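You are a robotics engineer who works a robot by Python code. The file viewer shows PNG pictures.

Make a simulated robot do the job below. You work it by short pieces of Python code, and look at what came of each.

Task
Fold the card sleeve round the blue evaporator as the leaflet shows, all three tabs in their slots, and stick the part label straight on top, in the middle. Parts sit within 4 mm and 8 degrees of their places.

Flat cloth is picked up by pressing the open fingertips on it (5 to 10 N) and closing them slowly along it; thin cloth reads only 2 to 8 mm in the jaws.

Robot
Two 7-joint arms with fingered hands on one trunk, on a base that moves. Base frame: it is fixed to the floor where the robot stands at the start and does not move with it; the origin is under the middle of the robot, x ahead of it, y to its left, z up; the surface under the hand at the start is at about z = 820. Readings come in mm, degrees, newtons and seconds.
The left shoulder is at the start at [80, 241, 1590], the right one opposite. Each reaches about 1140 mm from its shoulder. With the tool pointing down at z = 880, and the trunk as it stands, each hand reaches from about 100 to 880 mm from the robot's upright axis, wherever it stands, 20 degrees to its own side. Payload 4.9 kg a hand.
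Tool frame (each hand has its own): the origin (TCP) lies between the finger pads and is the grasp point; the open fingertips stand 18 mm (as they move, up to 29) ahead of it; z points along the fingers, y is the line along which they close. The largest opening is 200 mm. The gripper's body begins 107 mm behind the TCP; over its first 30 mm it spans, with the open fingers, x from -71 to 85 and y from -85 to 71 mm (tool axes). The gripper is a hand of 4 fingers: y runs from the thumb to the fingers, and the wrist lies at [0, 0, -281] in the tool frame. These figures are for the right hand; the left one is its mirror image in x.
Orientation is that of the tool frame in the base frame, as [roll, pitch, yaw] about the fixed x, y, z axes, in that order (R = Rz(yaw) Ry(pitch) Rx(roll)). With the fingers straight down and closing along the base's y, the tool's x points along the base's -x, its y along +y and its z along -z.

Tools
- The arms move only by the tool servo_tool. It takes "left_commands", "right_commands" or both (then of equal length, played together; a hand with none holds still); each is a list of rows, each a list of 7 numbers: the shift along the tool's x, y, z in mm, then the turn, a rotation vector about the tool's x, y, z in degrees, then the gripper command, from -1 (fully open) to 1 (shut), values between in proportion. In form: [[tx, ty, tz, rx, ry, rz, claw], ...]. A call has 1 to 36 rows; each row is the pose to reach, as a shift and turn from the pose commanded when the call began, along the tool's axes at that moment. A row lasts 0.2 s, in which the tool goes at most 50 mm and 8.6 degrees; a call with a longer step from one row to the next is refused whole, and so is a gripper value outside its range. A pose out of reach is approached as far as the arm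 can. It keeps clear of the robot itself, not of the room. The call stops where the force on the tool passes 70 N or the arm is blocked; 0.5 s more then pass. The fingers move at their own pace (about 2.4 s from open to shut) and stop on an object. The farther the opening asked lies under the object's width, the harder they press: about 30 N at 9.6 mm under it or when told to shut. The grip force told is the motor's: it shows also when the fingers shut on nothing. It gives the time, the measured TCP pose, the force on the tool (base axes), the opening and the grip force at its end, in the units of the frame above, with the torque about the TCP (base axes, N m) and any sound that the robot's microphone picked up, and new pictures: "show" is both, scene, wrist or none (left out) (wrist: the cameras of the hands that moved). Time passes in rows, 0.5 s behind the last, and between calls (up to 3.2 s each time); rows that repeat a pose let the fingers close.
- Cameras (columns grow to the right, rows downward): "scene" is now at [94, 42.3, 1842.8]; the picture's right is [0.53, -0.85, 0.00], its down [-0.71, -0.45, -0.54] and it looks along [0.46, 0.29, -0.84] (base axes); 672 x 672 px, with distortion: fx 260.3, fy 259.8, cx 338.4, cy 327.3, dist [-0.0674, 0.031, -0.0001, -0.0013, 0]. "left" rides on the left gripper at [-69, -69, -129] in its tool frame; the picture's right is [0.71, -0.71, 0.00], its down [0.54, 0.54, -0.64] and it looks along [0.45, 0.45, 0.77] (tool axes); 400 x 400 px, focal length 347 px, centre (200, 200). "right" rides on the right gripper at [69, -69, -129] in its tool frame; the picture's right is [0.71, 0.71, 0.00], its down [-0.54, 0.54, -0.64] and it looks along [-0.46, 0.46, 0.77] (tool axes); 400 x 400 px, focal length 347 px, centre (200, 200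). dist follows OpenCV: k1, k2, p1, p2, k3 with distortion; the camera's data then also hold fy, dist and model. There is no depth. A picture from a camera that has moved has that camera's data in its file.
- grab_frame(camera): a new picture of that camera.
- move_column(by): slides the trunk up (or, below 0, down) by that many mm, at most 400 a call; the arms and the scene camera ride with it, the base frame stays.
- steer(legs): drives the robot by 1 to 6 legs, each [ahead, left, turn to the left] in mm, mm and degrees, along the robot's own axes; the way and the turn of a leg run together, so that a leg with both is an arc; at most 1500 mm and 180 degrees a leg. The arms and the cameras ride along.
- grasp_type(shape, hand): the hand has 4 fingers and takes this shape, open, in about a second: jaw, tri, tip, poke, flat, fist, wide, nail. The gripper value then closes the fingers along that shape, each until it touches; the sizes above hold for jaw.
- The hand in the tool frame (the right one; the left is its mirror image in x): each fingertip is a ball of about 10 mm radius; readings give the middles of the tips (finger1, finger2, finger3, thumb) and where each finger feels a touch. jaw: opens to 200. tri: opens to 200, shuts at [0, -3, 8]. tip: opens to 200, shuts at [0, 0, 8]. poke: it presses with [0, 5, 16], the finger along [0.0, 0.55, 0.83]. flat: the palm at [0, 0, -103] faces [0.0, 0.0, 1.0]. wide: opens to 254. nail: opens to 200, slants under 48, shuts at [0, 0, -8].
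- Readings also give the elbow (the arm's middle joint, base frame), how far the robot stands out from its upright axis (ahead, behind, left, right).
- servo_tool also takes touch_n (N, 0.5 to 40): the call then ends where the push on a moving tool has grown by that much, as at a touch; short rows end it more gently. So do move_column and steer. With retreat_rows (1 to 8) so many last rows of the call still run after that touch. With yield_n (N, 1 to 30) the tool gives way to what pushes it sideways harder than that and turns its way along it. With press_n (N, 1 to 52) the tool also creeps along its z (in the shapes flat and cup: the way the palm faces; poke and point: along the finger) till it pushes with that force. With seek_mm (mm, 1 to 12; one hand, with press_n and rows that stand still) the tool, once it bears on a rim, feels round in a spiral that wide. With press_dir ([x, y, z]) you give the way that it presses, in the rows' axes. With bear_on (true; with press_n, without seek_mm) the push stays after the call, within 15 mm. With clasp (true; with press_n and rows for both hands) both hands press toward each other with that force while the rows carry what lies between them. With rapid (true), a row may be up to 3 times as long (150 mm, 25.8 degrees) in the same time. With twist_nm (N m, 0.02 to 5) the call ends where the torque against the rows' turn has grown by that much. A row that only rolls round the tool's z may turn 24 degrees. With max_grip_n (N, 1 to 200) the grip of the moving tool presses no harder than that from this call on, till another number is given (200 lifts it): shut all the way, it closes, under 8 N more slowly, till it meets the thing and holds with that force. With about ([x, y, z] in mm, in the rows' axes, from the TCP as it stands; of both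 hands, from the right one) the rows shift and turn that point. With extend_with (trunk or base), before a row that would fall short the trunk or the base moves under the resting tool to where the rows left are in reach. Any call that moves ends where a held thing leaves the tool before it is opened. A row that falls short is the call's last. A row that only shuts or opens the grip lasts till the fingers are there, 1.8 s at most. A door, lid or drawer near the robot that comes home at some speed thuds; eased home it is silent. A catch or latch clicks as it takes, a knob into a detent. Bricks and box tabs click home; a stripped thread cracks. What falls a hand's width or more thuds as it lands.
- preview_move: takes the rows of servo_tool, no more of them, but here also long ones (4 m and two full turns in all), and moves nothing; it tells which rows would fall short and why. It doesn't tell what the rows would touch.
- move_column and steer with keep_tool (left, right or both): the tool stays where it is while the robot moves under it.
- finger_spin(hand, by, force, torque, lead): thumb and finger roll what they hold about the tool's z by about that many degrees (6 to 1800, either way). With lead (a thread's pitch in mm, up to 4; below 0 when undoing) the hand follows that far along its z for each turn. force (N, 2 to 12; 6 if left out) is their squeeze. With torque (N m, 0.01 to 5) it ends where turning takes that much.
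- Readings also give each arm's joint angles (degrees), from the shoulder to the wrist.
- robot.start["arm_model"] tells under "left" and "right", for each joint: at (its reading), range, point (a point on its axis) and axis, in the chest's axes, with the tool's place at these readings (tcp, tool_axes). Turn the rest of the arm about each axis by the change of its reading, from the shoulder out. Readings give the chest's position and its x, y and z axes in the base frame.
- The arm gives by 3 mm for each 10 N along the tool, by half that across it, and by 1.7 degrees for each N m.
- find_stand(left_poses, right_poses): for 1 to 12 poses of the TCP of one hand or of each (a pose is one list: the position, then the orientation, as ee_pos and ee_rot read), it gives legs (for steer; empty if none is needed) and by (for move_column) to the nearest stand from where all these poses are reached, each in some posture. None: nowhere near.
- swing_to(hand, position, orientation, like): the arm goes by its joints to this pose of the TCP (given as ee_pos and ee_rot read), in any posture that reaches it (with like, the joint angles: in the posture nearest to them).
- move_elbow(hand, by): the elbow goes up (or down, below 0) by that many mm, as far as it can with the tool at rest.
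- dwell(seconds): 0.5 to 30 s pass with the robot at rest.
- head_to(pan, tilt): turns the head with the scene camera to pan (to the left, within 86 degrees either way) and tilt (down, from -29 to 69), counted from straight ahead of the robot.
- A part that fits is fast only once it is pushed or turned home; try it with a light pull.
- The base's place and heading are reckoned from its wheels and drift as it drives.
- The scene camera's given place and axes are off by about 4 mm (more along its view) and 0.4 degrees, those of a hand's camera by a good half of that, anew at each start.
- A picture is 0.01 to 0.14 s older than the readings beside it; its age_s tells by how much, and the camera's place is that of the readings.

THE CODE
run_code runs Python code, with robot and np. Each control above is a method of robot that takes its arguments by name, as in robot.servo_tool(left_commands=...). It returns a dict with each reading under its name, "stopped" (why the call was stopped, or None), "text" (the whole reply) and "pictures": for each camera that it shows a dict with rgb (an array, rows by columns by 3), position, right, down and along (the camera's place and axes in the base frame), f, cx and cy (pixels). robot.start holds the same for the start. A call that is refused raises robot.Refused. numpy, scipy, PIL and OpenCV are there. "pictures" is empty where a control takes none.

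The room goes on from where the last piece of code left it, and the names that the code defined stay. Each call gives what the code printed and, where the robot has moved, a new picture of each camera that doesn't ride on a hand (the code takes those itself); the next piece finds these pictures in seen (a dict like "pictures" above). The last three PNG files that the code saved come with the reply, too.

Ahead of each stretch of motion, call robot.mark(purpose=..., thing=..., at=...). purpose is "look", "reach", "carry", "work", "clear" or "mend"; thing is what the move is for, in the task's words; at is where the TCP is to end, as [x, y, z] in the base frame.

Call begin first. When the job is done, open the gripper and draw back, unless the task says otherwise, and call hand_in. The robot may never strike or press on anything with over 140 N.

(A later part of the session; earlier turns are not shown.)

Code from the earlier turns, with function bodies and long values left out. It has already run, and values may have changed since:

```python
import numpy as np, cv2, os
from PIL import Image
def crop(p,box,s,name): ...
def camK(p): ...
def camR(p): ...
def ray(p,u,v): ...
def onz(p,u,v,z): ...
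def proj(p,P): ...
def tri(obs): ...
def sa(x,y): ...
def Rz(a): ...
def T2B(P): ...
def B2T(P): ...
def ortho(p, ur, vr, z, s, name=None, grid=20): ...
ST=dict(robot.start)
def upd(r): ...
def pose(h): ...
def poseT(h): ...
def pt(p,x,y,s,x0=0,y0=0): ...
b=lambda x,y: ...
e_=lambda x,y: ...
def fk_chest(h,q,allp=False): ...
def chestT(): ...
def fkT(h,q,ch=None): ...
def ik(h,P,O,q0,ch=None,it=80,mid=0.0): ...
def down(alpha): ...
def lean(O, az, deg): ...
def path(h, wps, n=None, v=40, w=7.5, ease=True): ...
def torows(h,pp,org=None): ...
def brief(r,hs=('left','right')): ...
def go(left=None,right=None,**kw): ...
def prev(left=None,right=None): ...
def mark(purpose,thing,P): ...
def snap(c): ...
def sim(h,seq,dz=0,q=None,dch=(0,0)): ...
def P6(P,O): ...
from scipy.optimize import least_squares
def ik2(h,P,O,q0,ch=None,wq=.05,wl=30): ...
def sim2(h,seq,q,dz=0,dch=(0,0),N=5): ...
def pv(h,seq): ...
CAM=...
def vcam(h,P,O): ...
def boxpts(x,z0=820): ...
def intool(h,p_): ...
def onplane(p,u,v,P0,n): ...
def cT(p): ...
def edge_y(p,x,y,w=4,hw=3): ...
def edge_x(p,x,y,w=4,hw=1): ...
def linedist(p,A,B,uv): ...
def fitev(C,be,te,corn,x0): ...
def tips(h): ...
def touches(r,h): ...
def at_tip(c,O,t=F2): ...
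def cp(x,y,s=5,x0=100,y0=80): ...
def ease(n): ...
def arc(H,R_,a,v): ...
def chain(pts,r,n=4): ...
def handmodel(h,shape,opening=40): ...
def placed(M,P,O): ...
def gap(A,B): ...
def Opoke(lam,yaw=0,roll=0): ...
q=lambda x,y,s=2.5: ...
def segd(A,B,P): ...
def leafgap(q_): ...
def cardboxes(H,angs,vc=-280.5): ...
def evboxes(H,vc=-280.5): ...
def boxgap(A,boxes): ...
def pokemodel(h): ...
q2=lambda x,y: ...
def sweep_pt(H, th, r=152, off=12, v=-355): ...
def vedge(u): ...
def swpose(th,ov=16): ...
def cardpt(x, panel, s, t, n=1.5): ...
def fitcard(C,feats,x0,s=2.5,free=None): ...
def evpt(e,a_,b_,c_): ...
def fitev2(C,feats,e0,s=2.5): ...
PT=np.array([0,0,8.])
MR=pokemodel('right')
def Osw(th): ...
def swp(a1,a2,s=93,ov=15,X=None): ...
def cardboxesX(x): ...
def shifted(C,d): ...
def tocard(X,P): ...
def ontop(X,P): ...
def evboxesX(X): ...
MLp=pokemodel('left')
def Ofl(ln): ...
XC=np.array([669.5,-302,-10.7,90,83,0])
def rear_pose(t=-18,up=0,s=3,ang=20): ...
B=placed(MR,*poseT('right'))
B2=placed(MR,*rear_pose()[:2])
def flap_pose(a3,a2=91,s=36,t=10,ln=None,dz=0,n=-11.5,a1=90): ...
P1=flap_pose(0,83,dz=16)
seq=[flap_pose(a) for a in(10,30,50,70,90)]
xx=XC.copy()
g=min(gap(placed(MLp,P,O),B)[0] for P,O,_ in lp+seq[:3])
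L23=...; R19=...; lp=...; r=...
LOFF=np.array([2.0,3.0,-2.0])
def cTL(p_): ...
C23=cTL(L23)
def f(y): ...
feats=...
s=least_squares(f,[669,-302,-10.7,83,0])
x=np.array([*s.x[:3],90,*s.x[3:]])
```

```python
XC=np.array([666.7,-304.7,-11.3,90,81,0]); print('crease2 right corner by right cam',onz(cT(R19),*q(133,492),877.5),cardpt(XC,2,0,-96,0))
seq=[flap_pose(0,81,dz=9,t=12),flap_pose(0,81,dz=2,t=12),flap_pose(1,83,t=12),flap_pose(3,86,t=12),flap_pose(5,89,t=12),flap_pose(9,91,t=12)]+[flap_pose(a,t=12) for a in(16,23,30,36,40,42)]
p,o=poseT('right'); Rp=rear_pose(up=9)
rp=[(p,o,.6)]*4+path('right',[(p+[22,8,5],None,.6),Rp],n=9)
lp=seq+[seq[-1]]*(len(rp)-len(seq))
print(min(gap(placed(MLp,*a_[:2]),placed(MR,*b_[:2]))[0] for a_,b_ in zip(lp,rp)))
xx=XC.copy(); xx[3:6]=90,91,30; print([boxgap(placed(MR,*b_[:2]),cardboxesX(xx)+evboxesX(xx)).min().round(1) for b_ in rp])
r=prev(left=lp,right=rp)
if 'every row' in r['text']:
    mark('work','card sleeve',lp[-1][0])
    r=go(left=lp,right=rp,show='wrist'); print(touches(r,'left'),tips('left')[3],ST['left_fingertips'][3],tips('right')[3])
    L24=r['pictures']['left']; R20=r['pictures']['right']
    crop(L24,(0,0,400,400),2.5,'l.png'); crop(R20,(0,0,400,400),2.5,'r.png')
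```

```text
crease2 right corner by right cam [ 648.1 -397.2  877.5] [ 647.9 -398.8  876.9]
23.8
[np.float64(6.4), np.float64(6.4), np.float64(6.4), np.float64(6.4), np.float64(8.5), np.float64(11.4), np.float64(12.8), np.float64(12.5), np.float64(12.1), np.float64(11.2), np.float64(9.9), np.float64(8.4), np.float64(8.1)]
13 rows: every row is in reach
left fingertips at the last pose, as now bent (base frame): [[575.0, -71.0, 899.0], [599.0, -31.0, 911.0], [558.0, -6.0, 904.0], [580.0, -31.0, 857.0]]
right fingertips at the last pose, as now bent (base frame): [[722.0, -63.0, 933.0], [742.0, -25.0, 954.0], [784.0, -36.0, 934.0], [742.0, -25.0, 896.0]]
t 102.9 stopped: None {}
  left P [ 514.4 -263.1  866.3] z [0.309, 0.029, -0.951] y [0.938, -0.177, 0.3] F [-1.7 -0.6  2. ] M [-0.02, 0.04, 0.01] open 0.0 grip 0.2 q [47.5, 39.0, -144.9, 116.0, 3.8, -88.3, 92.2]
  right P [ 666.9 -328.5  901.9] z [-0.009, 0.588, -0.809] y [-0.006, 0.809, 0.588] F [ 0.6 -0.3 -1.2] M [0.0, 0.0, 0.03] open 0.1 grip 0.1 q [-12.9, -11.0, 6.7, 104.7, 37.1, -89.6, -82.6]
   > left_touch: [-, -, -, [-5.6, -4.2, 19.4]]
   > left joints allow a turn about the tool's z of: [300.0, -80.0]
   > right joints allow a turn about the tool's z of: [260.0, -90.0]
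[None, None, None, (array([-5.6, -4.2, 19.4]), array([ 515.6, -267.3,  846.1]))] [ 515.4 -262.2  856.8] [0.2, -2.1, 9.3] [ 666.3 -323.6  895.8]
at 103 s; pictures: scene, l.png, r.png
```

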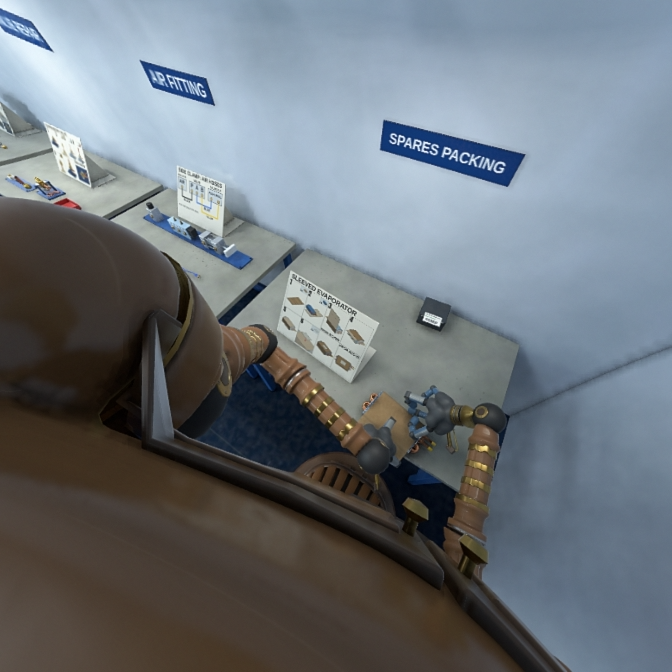

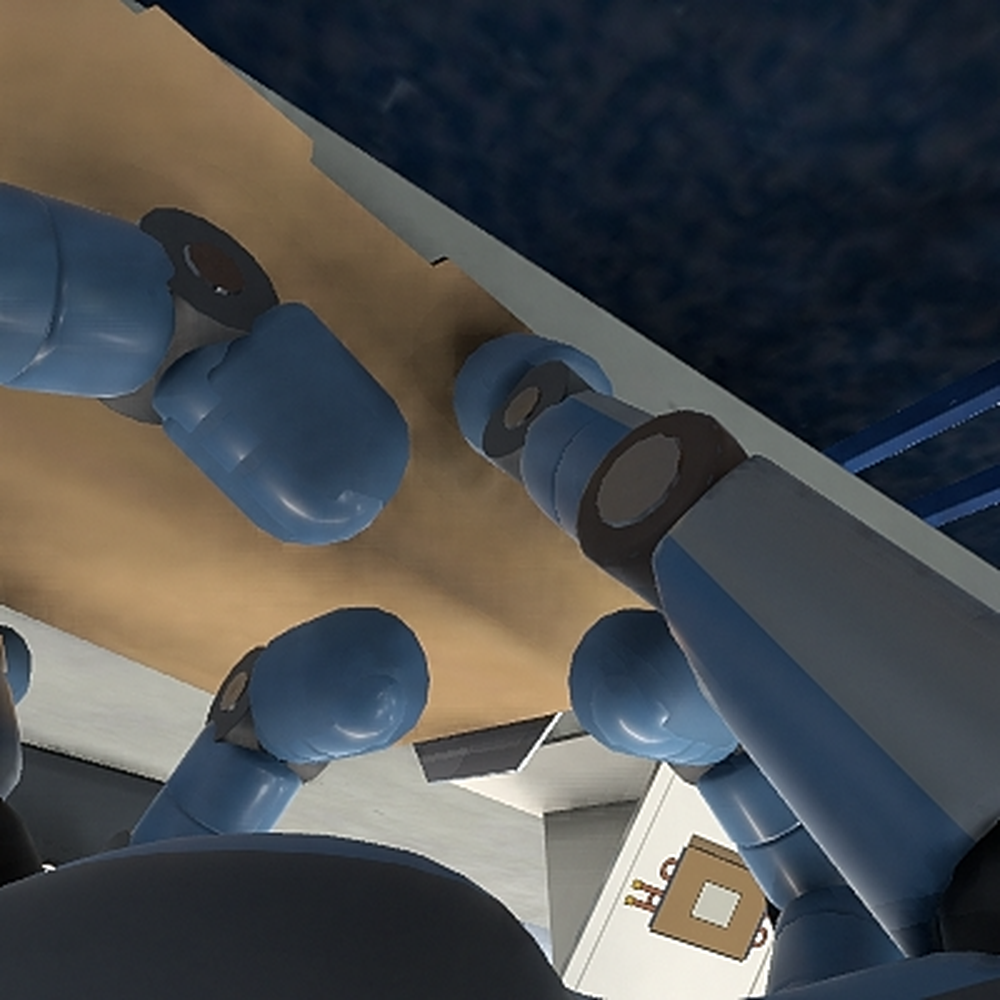

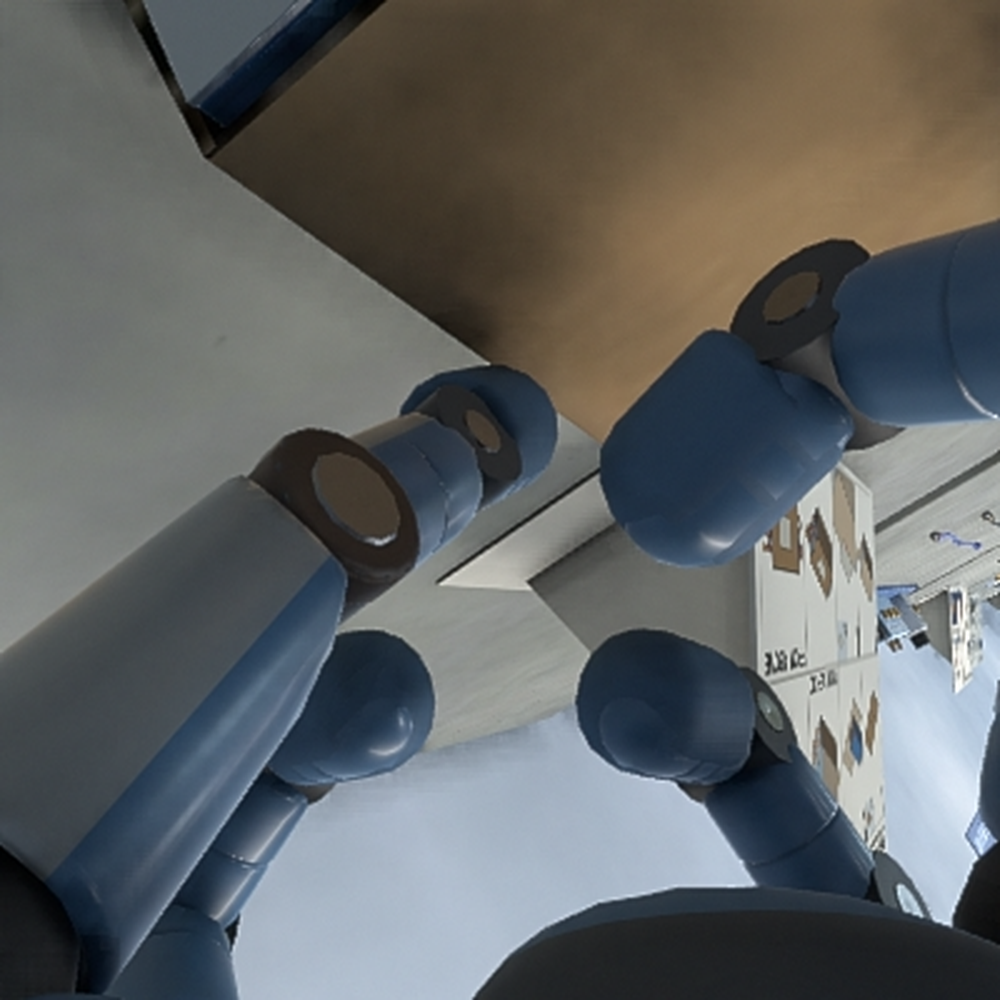

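```python
C24=cTL(L24); D20=cT(R20)
for z in(877,878.4,880): print(z,'rear edge',[onz(D20,*q(*k),z)[:2] for k in((209,158),(480,356),(600,440))],'evap corner',onz(D20,*q(187,102),z-5.4)[:2])
feats=[((3,55.2,-15,-1.5),(448,263)),((3,52.5,-16.5,-1.5),(432,266)),((3,52.5,-43.5,-1.5),(309,163)),((3,55.2,-45,-1.5),(311,139)),((3,55.2,-75,-1.5),(157,8)),((3,52.5,-76.5,-1.5),(139,14))]
def f(y):
    x=np.array([y[0],y[1],y[2],90,y[3],y[4]]); r_=[proj(C24,cardpt(x,*k))[0]-q(*uv) for k,uv in feats]
    r_.append([linedist(C24,cardpt(x,2,0,-96,-1.5),cardpt(x,2,0,96,-1.5),q(*k)) for k in((5,606),(205,692))])
    r_.append([linedist(C24,cardpt(x,2,0,96,-1.5),cardpt(x,2,119,96,-1.5),q(*k)) for k in((415,743),(560,713))]); r_.append([(y[3]-91)*1])
    return np.concatenate(r_)
s=least_squares(f,[667,-304,-11,91,43]); print(s.x,s.fun)
x=np.array([*s.x[:3],90,*s.x[3:]]); print('crease3',cardpt(x,3,0,12,0),'rear corner',cardpt(x,2,0,-96,-1.5),'contact',tocard(x,[515.6,-267.3,846.1])-tocard(x,cardpt(x,3,0,0,0)))
print('table edge',[onz(C24,*q(*k),820)[:2] for k in((270,92),(990,565))])
crop(R20,(30,0,180,90),8,'r.png')
```

```text
877 rear edge [array([ 651.2, -395.1]), array([ 666.3, -318.8]), array([ 680.3, -244. ])] evap corner [ 648.5 -398.2]
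878.4 rear edge [array([ 650.4, -396.1]), array([ 665.3, -321.1]), array([ 679. , -247.4])] evap corner [ 647.8 -399.1]
880 rear edge [array([ 649.5, -397.3]), array([ 664.1, -323.6]), array([ 677.6, -251.2])] evap corner [ 647.  -400.2]
[ 668.1 -302.5  -11.3   90.4   43.1] [-1.2 -2.1 -0.7 -0.6  1.8  0.6  1.9  2.6 -0.5 -0.8 -1.1 -0.4 -1.6 -1.1 -0.5 -0.6 -0.6]
crease3 [ 552.9 -267.3  876. ] rear corner [ 649.3 -396.6  878.4] contact [-36.6   4.7 -29.9]
table edge [array([ 512.3, -325.7]), array([ 512.9, -101. ])]
at 103 s; pictures: r.png
```

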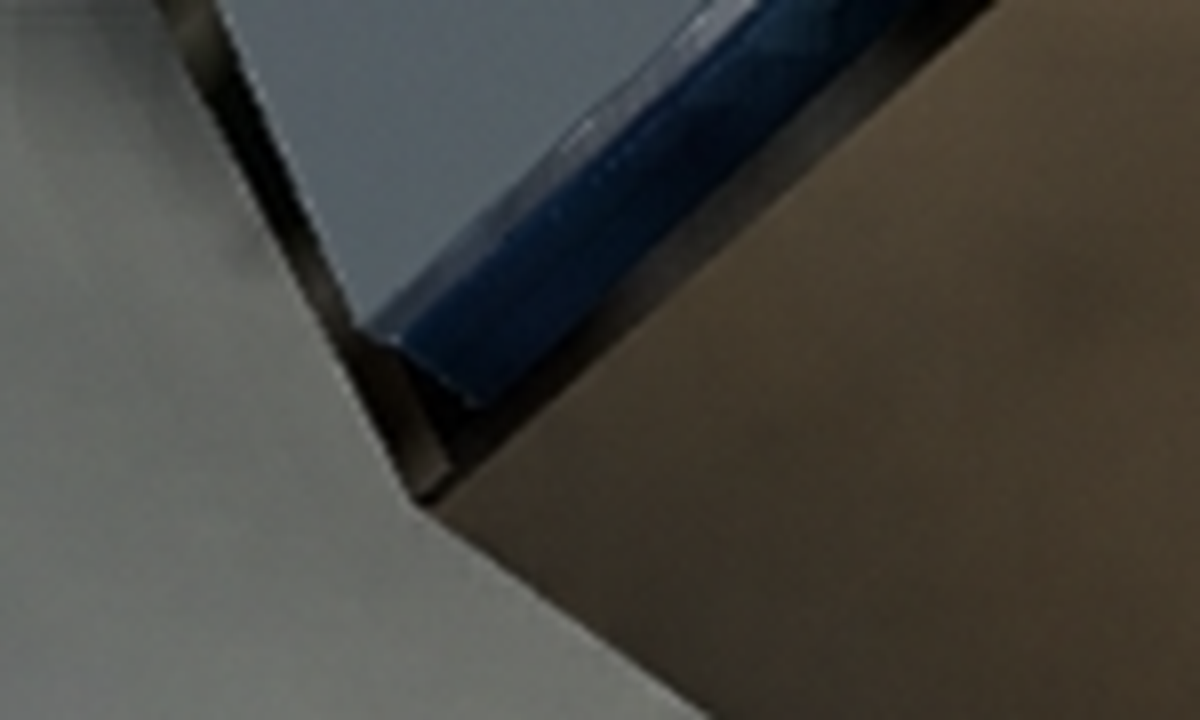

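```python
XC=x.copy(); Rc=Rz(np.radians(XC[2]))
def C2T(a_,t,z): return Rc@np.array([a_,t,0])+[XC[0],XC[1],z]
PTL=np.array([0.2,-2.1,9.3]); pl,ol=poseT('left'); cl=pl+ol@PTL; print(tocard(XC,cl))
def lflap(a3,s,lift,back,ln,t=12):
    a=np.radians(a3); az=XC[2]+2; O=lean(lean(down(90+az),az,ln),90+az,5)
    c=C2T(-119.8+back-s*np.cos(a)-11.8*np.sin(a),t,876+lift-s*np.sin(a)+11.8*np.cos(a)); return c-O@PTL,O,.6
print(lflap(43.5,40.6,0,0,17.6)[0],pl)
A3=43.5+(88-43.5)*ease(11); lp=[(pl,ol,.6)]*3+[lflap(a,np.interp(a,[43.5,90],[40.6,34]),np.interp(a,[50,58,68,76],[0,1,4.5,5.5]),np.interp(a,[50,75],[0,2.5]),np.interp(a,[43.5,80],[17.6,26])) for a in A3]; lp+=[lp[-1]]*2
O=Opoke(36,XC[2]+12); rp=path('right',[(C2T(12.3,-18,892)-O@PT,O,.6),(C2T(13.3,-18,882)-O@PT,O,.6)],n=5)
print(min(gap(placed(MLp,*a_[:2]),placed(MR,*rp[-1][:2]))[0] for a_ in lp))
xx=XC.copy(); xx[0]+=2.5; xx[3:6]=90,87.5,90; print(boxgap(placed(MLp,*lp[-1][:2]),cardboxesX(xx))[4:].min())
r=prev(left=lp+[(lp[-1][0]+[3,0,-8],lp[-1][1],.6)],right=rp)
if 'every row' in r['text']:
    mark('work','card sleeve',lp[-1][0])
    r=go(left=lp,right=rp,show='wrist'); print(touches(r,'left'),touches(r,'right'),tips('left')[3],ST['left_fingertips'][3],tips('right')[3],B2T(r['left_mean force']),B2T(r['right_mean force']))
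    L25=r['pictures']['left']; R21=r['pictures']['right']
    crop(L25,(0,0,400,400),3,'l.png'); crop(R21,(0,0,400,400),2.5,'r.png')
```

```text
[-157.6    9.6   35.3]
[ 515.1 -260.8  866.1] [ 514.4 -263.1  866.3]
48.2
9.157649329252028
17 rows: every row is in reach
left fingertips at the last pose, as now bent (base frame): [[598.0, -63.0, 879.0], [620.0, -24.0, 896.0], [581.0, 2.0, 884.0], [607.0, -22.0, 839.0]]
right fingertips at the last pose, as now bent (base frame): [[732.0, -58.0, 919.0], [751.0, -19.0, 940.0], [794.0, -30.0, 920.0], [751.0, -19.0, 882.0]]
t 106.5 stopped: None {}
  left P [ 537.9 -266.2  854.4] z [0.447, 0.008, -0.894] y [0.88, -0.182, 0.438] F [-6.8  1.5 -0.7] M [0.03, 0.06, -0.01] open 0.0 grip 0.0 q [43.1, 40.1, -146.5, 113.0, -4.2, -87.1, 98.1]
  right P [ 680.4 -329.2  888.2] z [-0.004, 0.581, -0.814] y [-0.008, 0.814, 0.581] F [ 4.5 -0.6  2.5] M [0.02, -0.05, -0.03] open 0.1 grip 0.0 q [-12.9, -9.5, 6.8, 101.9, 36.5, -88.3, -83.7]
   > left_touch: [-, -, -, [-2.0, 1.1, 16.4]]
   > right_touch: [-, -, -, [5.9, -2.2, 18.5]]
   > left joints allow a turn about the tool's z of: [300.0, -70.0]
   > right joints allow a turn about the tool's z of: [260.0, -90.0]
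[None, None, None, (array([-2. ,  1.1, 16.4]), array([ 545.8, -268.3,  840. ]))] [None, None, None, (array([ 5.9, -2.2, 18.5]), array([ 674.4, -320.3,  871.9]))] [ 541.6 -265.8  846.4] [0.3, -0.3, 8.8] [ 679.8 -324.3  882.1] [-5.7  1.8  0.2] [ 4.3 -1.7 -0.5]
at 106 s; pictures: scene, l.png, r.png
```

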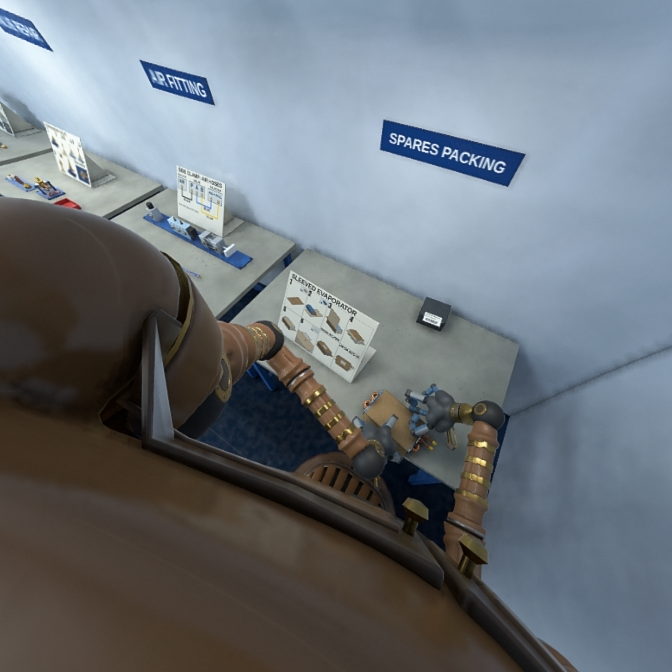

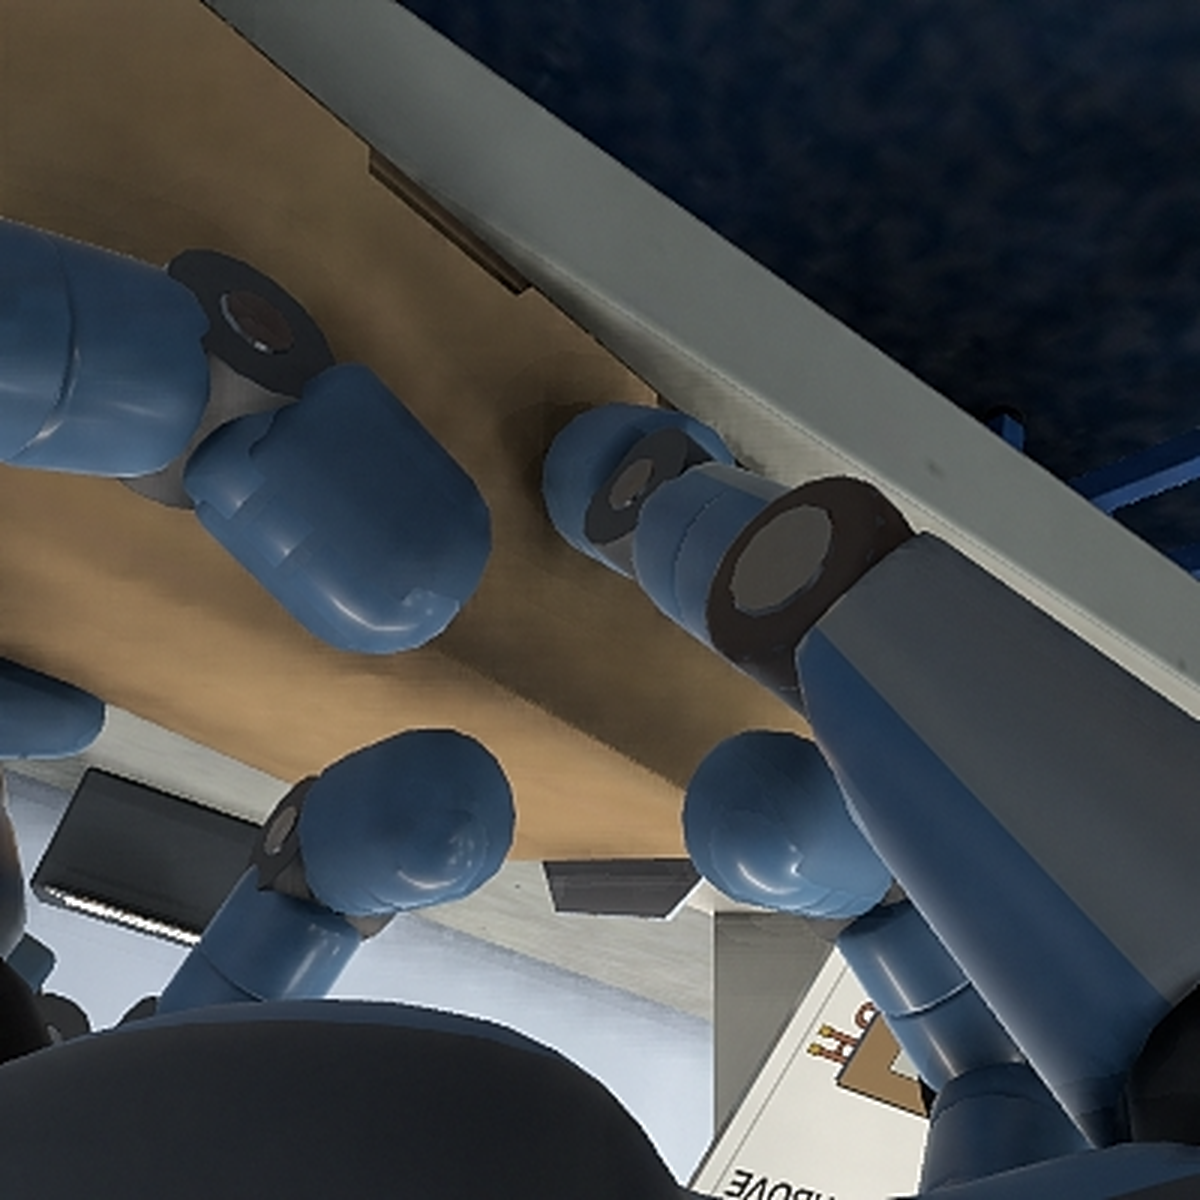

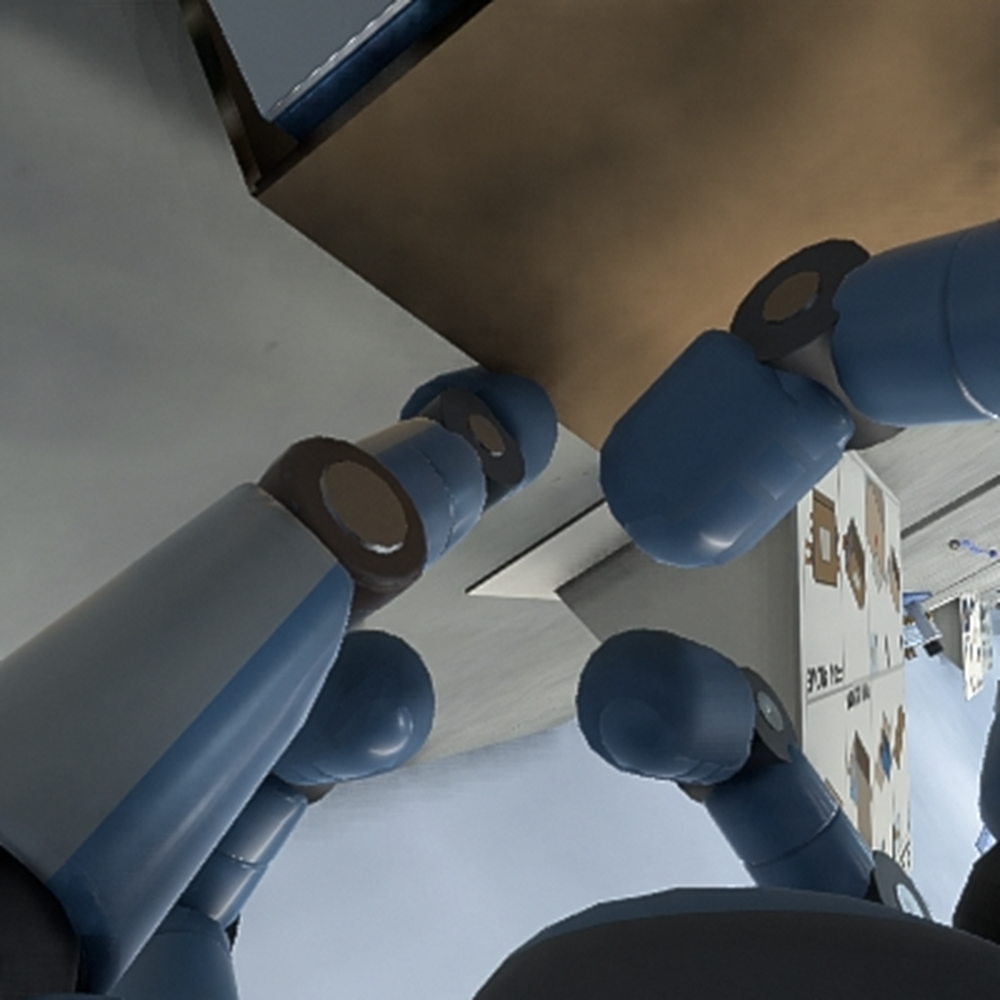

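```python
crop(L25,(60,0,260,160),6,'l.png'); C25=cTL(L25); D21=cT(R21)
q3=lambda x,y:(x/3-.5,y/3-.5)
feats=[((3,55.2,-15,-1.5),(531,288)),((3,52.5,-16.5,-1.5),(517,294)),((3,52.5,-43.5,-1.5),(368,173)),((3,55.2,-45,-1.5),(370,146)),((3,55.2,15,-1.5),(659,396))]
def f(y):
    x=np.array([y[0],y[1],y[2],90,y[3],y[4]]); r_=[proj(C25,cardpt(x,*k))[0]-q3(*uv) for k,uv in feats]
    r_.append([linedist(C25,cardpt(x,3,55.2,-75,-1.5),cardpt(x,3,55.2,-45,-1.5),q3(*k)) for k in((207,2),(300,86))])
    r_.append([linedist(C25,cardpt(x,2,0,-96,-1.5),cardpt(x,2,0,96,-1.5),q3(*k)) for k in((108,706),(290,780))])
    r_.append([linedist(C25,cardpt(x,2,0,96,-1.5),cardpt(x,2,119,96,-1.5),q3(*k)) for k in((515,860),(685,858))])
    r_.append([linedist(C25,cardpt(x,2,120.5,-96,-1.2),cardpt(x,2,120.5,96,-1.2),q3(*k)) for k in((440,655),(680,785))])
    return np.concatenate(r_)
s=least_squares(f,[672,-304,-11,90,70]); print(s.x,s.fun)
x=np.array([*s.x[:3],90,*s.x[3:]]); print('crease3',cardpt(x,3,0,12,0),'tab tip',cardpt(x,3,55.2,0,0),tocard(x,cardpt(x,3,55.2,0,0)),'ball',tocard(x,tips('left')[3]),'crease3 c',tocard(x,cardpt(x,3,0,0,0)))
print('rear edge',[onz(D21,*q(*k),878.4)[:2] for k in((255,196),(470,358),(598,449))],'evap corner',onz(D21,*q(265,120),873)[:2],cardpt(x,2,0,-96,-1.5))
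```

```text
[ 676.1 -307.4  -11.8   89.9   67.2] [-0.1 -1.2 -0.8 -0.4  0.8 -0.6  0.5  0.7  0.7  0.2 -1.2 -0.1  1.2 -0.8  0.6  0.2  0.7 -1.3]
crease3 [ 561.3 -271.2  877.2] tab tip [ 537.8 -278.5  826.3] [-141.3    0.     4.8] ball [-140.2   13.2   24.9] crease3 c [-119.8   -0.    55.7]
rear edge [array([ 658.9, -397.8]), array([ 670.5, -343.5]), array([ 683.6, -276.7])] evap corner [ 652.8 -398.8] [ 656.5 -401.4  878.4]
at 106 s; pictures: l.png
```

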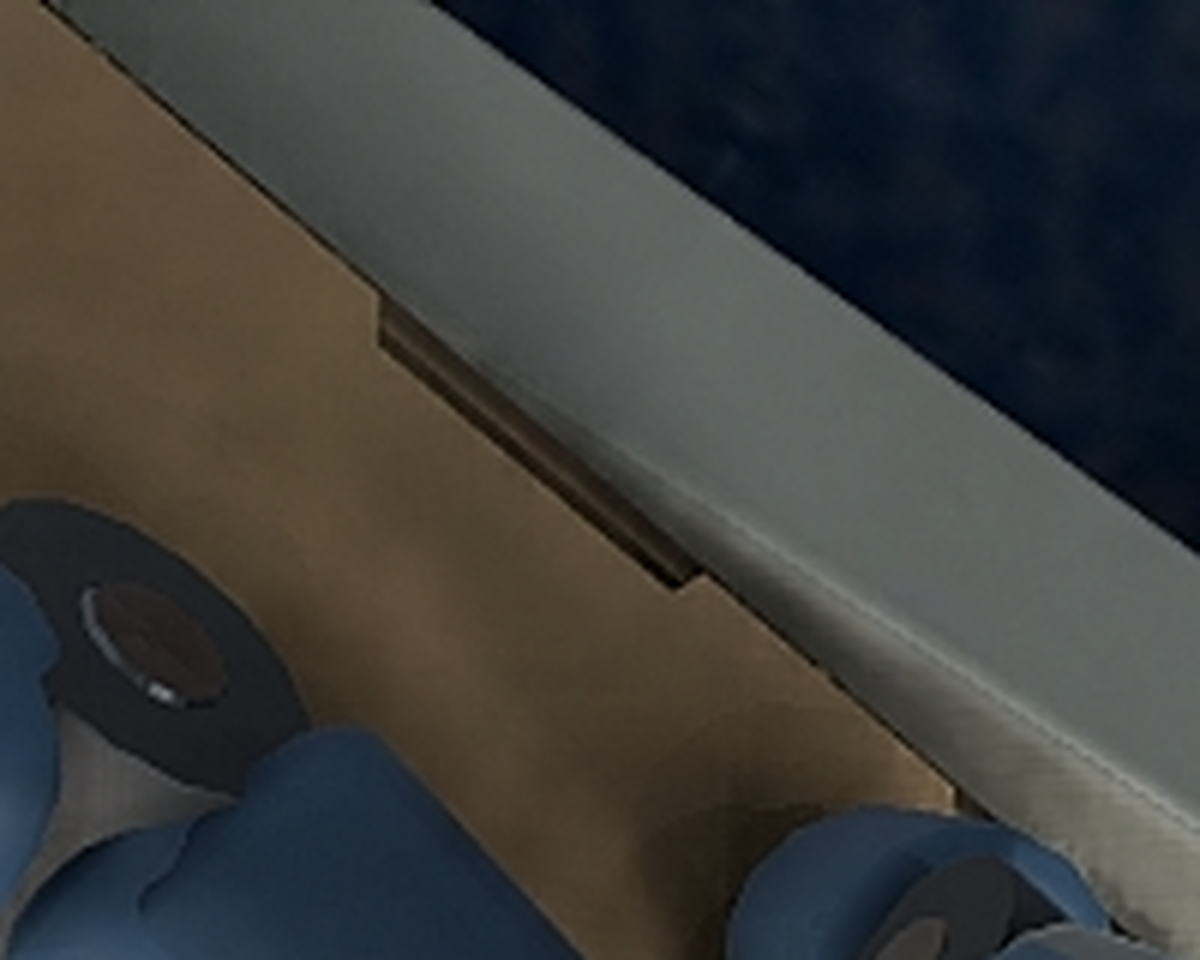

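```python
c6=lambda x,y:(60+x/6-.5,y/6-.5)
im=np.array(Image.fromarray(L25['rgb']).crop((115,40,185,105)).resize((1120,1040),Image.BICUBIC)).astype(float)
Image.fromarray(np.clip(im*2.6,0,255).astype('u1')).save('l.png')
for z in(820,823):
    print(z,[tocard(x,onz(C25,*c6(*k),z)) for k in((392,296),(545,432),(700,568),(965,795))])
print('table top edge',[onz(C25,*c6(*k),820)[:2] for k in((700,510),(1190,825))])
print('tab corners',[tocard(x,cardpt(x,3,55.2,0,n_)) for n_ in(-1.5,1.5)])
```

```text
820 [array([-136.1,  -43.1,   -1.5]), array([-135.7,  -28.3,   -1.5]), array([-135.5,  -11.8,   -1.5]), array([-135.6,   20.6,   -1.5])]
823 [array([-139.2,  -43.7,    1.5]), array([-138.8,  -29.3,    1.5]), array([-138.6,  -13.2,    1.5]), array([-138.7,   18.3,    1.5])]
table top edge [array([ 535.4, -294.3]), array([ 535.2, -243.4])]
tab corners [array([-142.7,    0. ,    5.4]), array([-139.9,    0. ,    4.3])]
at 106 s; pictures: l.png
```

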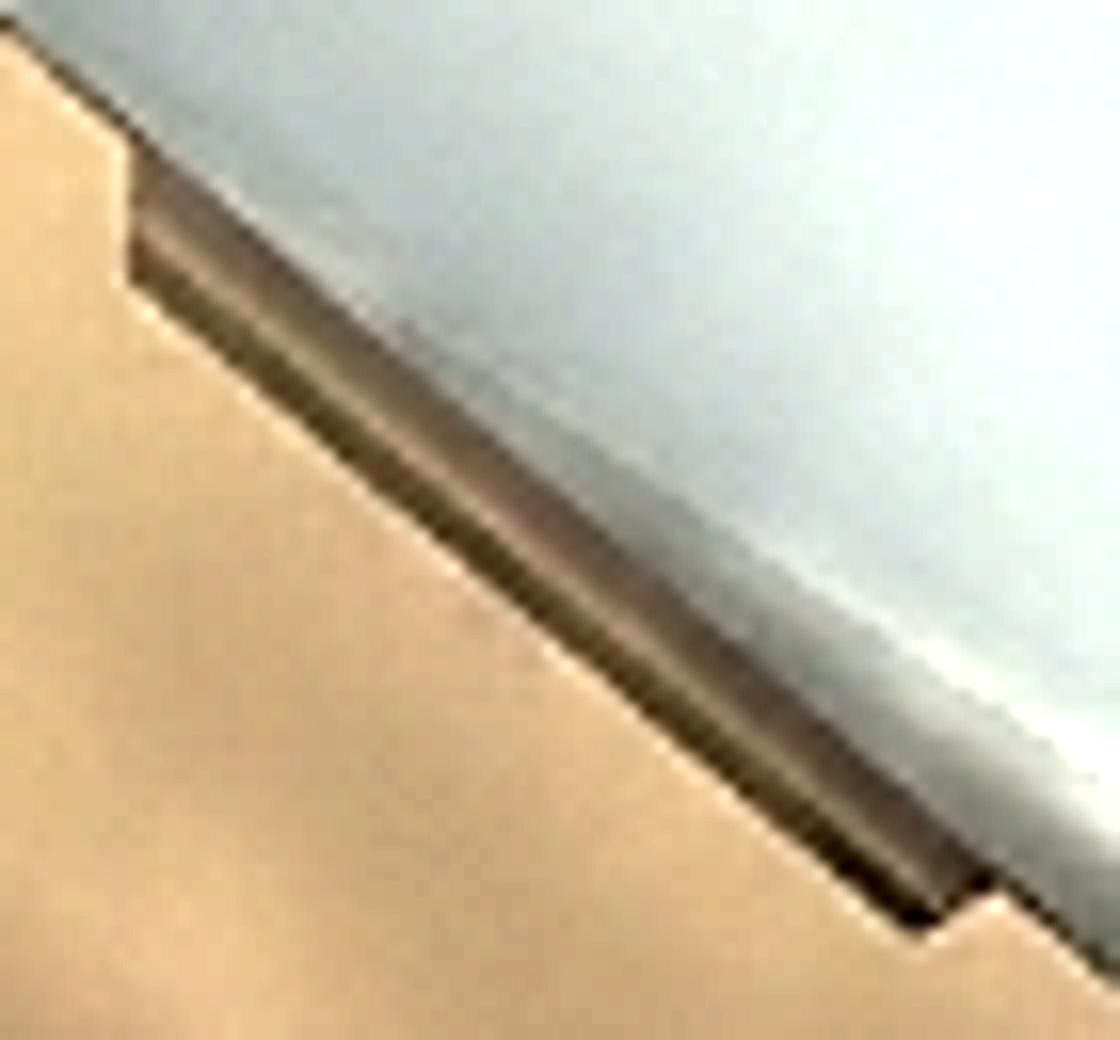

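```python
XC=x.copy(); Rc=Rz(np.radians(XC[2])); pl,ol=poseT('left')
lp=[(pl+Rc@np.array([a_,0,b_]),ol,.6) for a_,b_ in((1,1),(3,2.4),(5.5,3.2),(8,3.4),(10.5,3.4),(12.5,3.3),(13.5,3.2))]; lp+=[lp[-1]]*2
r=prev(left=lp)
if 'every row' in r['text']:
    mark('work','card sleeve',lp[-1][0])
    r=go(left=lp,show='wrist'); brief(r,['right']); print(touches(r,'left'),tips('left')[3],ST['left_fingertips'][3],B2T(r['left_mean force']),B2T(r['right_mean force']))
    L26=r['pictures']['left']; R22=snap('right')
    crop(L26,(0,0,400,400),3,'l.png')
    im=np.array(Image.fromarray(L26['rgb']).crop((20,0,240,160)).resize((1320,960),Image.BICUBIC)).astype(float)
    Image.fromarray(np.clip(im*2,0,255).astype('u1')).save('a.png')
```

```text
9 rows: every row is in reach
left fingertips at the last pose, as now bent (base frame): [[608.0, -62.0, 891.0], [630.0, -22.0, 908.0], [591.0, 4.0, 896.0], [618.0, -20.0, 850.0]]
t 108.7 stopped: None {}
  left P [ 547.9 -267.3  859.5] z [0.44, 0.011, -0.898] y [0.884, -0.184, 0.43] F [-14.6   5.9  -0.8] M [0.08, 0.14, 0.04] open 0.0 grip 0.1 q [42.9, 40.3, -144.9, 113.1, -3.0, -87.0, 96.7]
   > left_touch: [-, -, -, [-0.9, 4.0, 12.3]]
   > right_touch: [-, -, -, [6.2, -2.1, 18.8]]
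   > left joints allow a turn about the tool's z of: [300.0, -80.0]
t 108.7 stopped: None {}
  right P [ 683.3 -329.3  889.3] z [0.003, 0.585, -0.811] y [-0.013, 0.811, 0.585] F [12.5 -4.6  0.7] M [-0.07, -0.19, -0.08] open 0.1 grip 0.0 q [-12.8, -9.4, 7.0, 101.8, 36.7, -88.1, -84.2]
   > left_touch: [-, -, -, [-0.9, 4.0, 12.3]]
   > right_touch: [-, -, -, [6.2, -2.1, 18.8]]
   > left joints allow a turn about the tool's z of: [300.0, -80.0]
[None, None, None, (array([-0.9,  4. , 12.3]), array([ 556.7, -268.8,  850.1]))] [ 551.5 -266.8  851.5] [0.3, -0.3, 8.8] [-14.6   5.5   0.9] [11.4 -4.9  1.4]
at 109 s; pictures: scene, l.png, a.png
```

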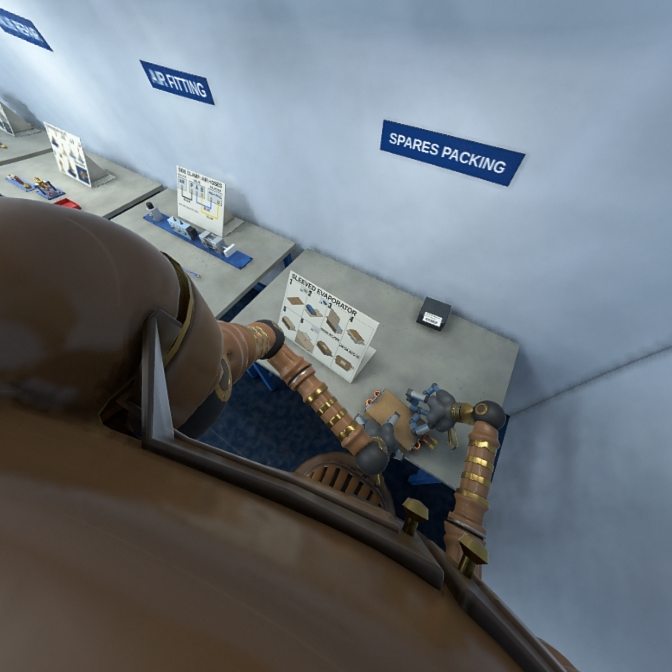

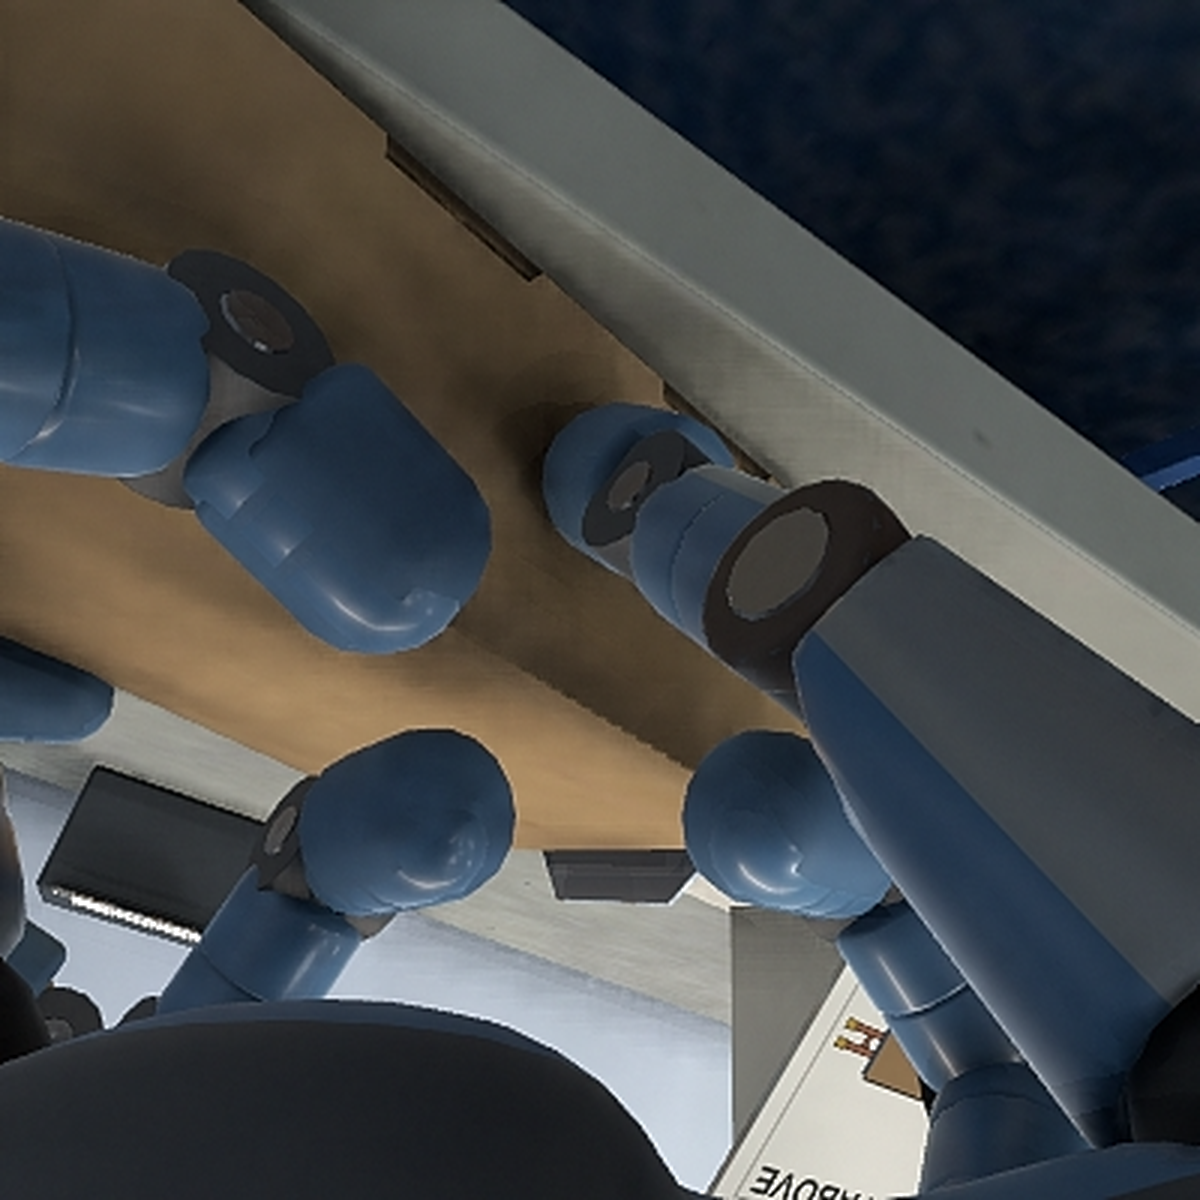

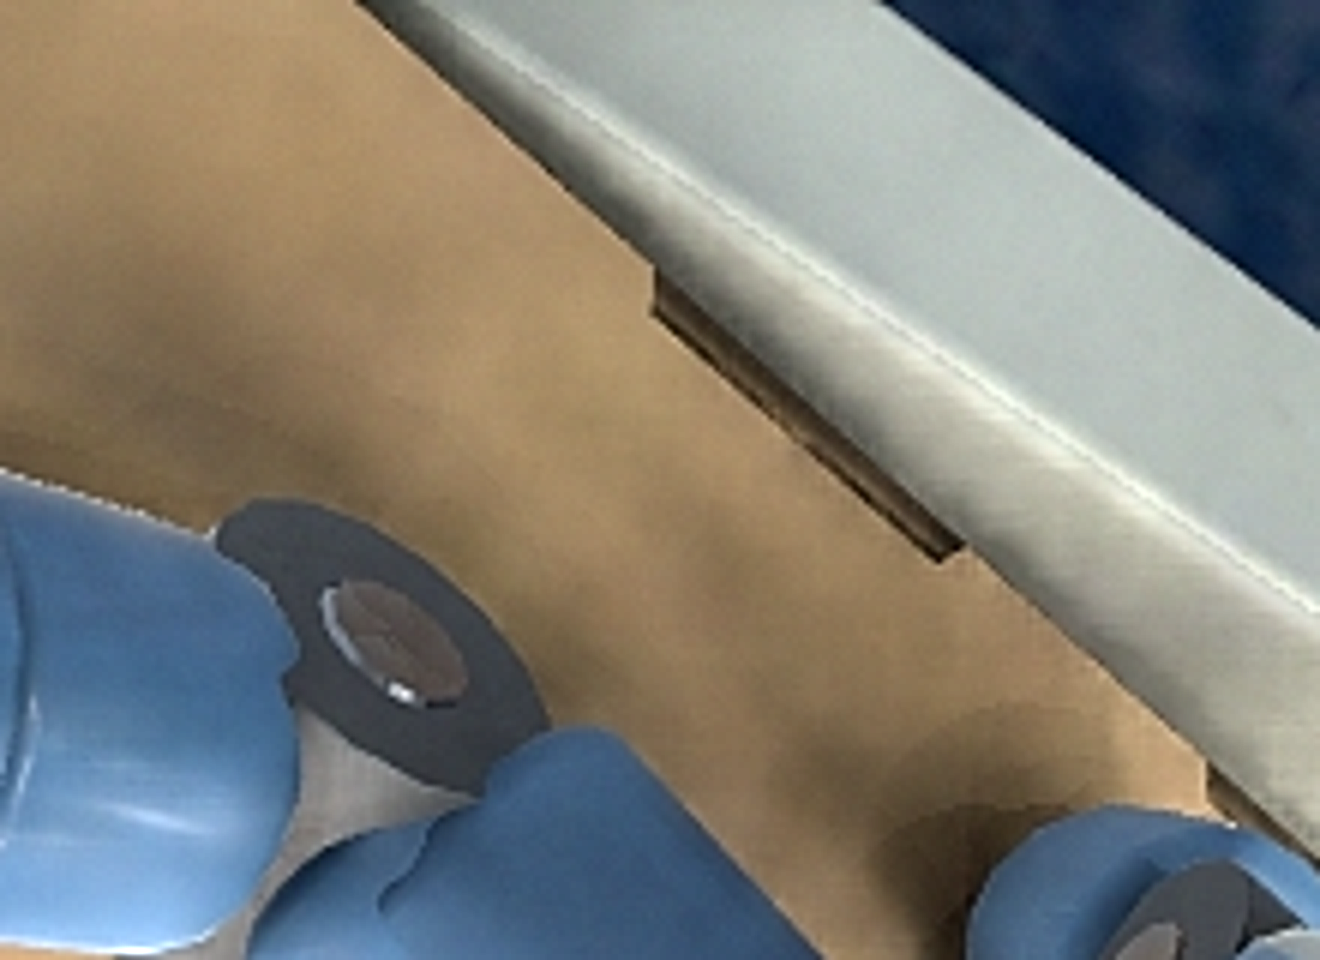

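```python
C26=cTL(L26); D22=cT(R22)
A=Image.fromarray(np.hstack([np.clip(P_['rgb'][0:130,30:190].astype(float)*1.8,0,255).astype('u1') for P_ in(R20,R21,R22)])); A.resize((1440,390),Image.LANCZOS).save('r.png')
feats=[((3,55.2,-15,-1.5),(545,273)),((3,52.5,-16.5,-1.5),(531,281)),((3,52.5,-43.5,-1.5),(386,158)),((3,55.2,-45,-1.5),(387,132)),((3,55.2,15,-1.5),(663,380))]
def f(y):
    x=np.array([y[0],y[1],y[2],90,y[3],y[4]]); r_=[proj(C26,cardpt(x,*k))[0]-q3(*uv) for k,uv in feats]
    r_.append([linedist(C26,cardpt(x,3,55.2,-75,-1.5),cardpt(x,3,55.2,-45,-1.5),q3(*k)) for k in((238,2),(320,73))])
    r_.append([linedist(C26,cardpt(x,2,0,-96,-1.5),cardpt(x,2,0,96,-1.5),q3(*k)) for k in((116,687),(300,773))])
    r_.append([linedist(C26,cardpt(x,2,0,96,-1.5),cardpt(x,2,119,96,-1.5),q3(*k)) for k in((515,849),(685,849))])
    r_.append([linedist(C26,cardpt(x,2,120.5,-96,-1.2),cardpt(x,2,120.5,96,-1.2),q3(*k)) for k in((462,635),(685,765))])
    return np.concatenate(r_)
s=least_squares(f,[672,-304,-11,90,70]); print(s.x,s.fun)
x=np.array([*s.x[:3],90,*s.x[3:]]); print('tab tip',tocard(x,cardpt(x,3,55.2,0,0)),'ball',tocard(x,tips('left')[3]),'crease3 c',tocard(x,cardpt(x,3,0,0,0)))
c6b=lambda x,y:(20+x/6-.5,y/6-.5)
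print('lip',[tocard(x,onz(C26,*c6b(*k),820)) for k in((668,272),(965,540),(1215,762))])
print('table top edge',[onz(C26,*c6b(*k),820)[:2] for k in((460,35),(1310,605))])
S4=snap('scene'); ortho(S4,(480,760),(-520,-120),878,3,'a.png',20);
```

```text
[ 681.1 -307.   -12.3   89.4   74.3] [-1.2 -0.7 -1.4 -0.9  0.7 -0.3  0.5  1.   1.4  0.8  0.2 -0.2 -0.1  0.4 -0.2  0.1  0.4 -0.6]
tab tip [-135.3   -0.     3.6] ball [-135.1   11.5   30. ] crease3 c [-119.8   -0.    56.6]
lip [array([-131.9,  -43.1,   -1.5]), array([-131.6,  -12.3,   -1.5]), array([-131.7,   18.8,   -1.5])]
table top edge [array([ 535.2, -339.7]), array([ 534.6, -266.1])]
at 109 s; pictures: r.png, a.png
```

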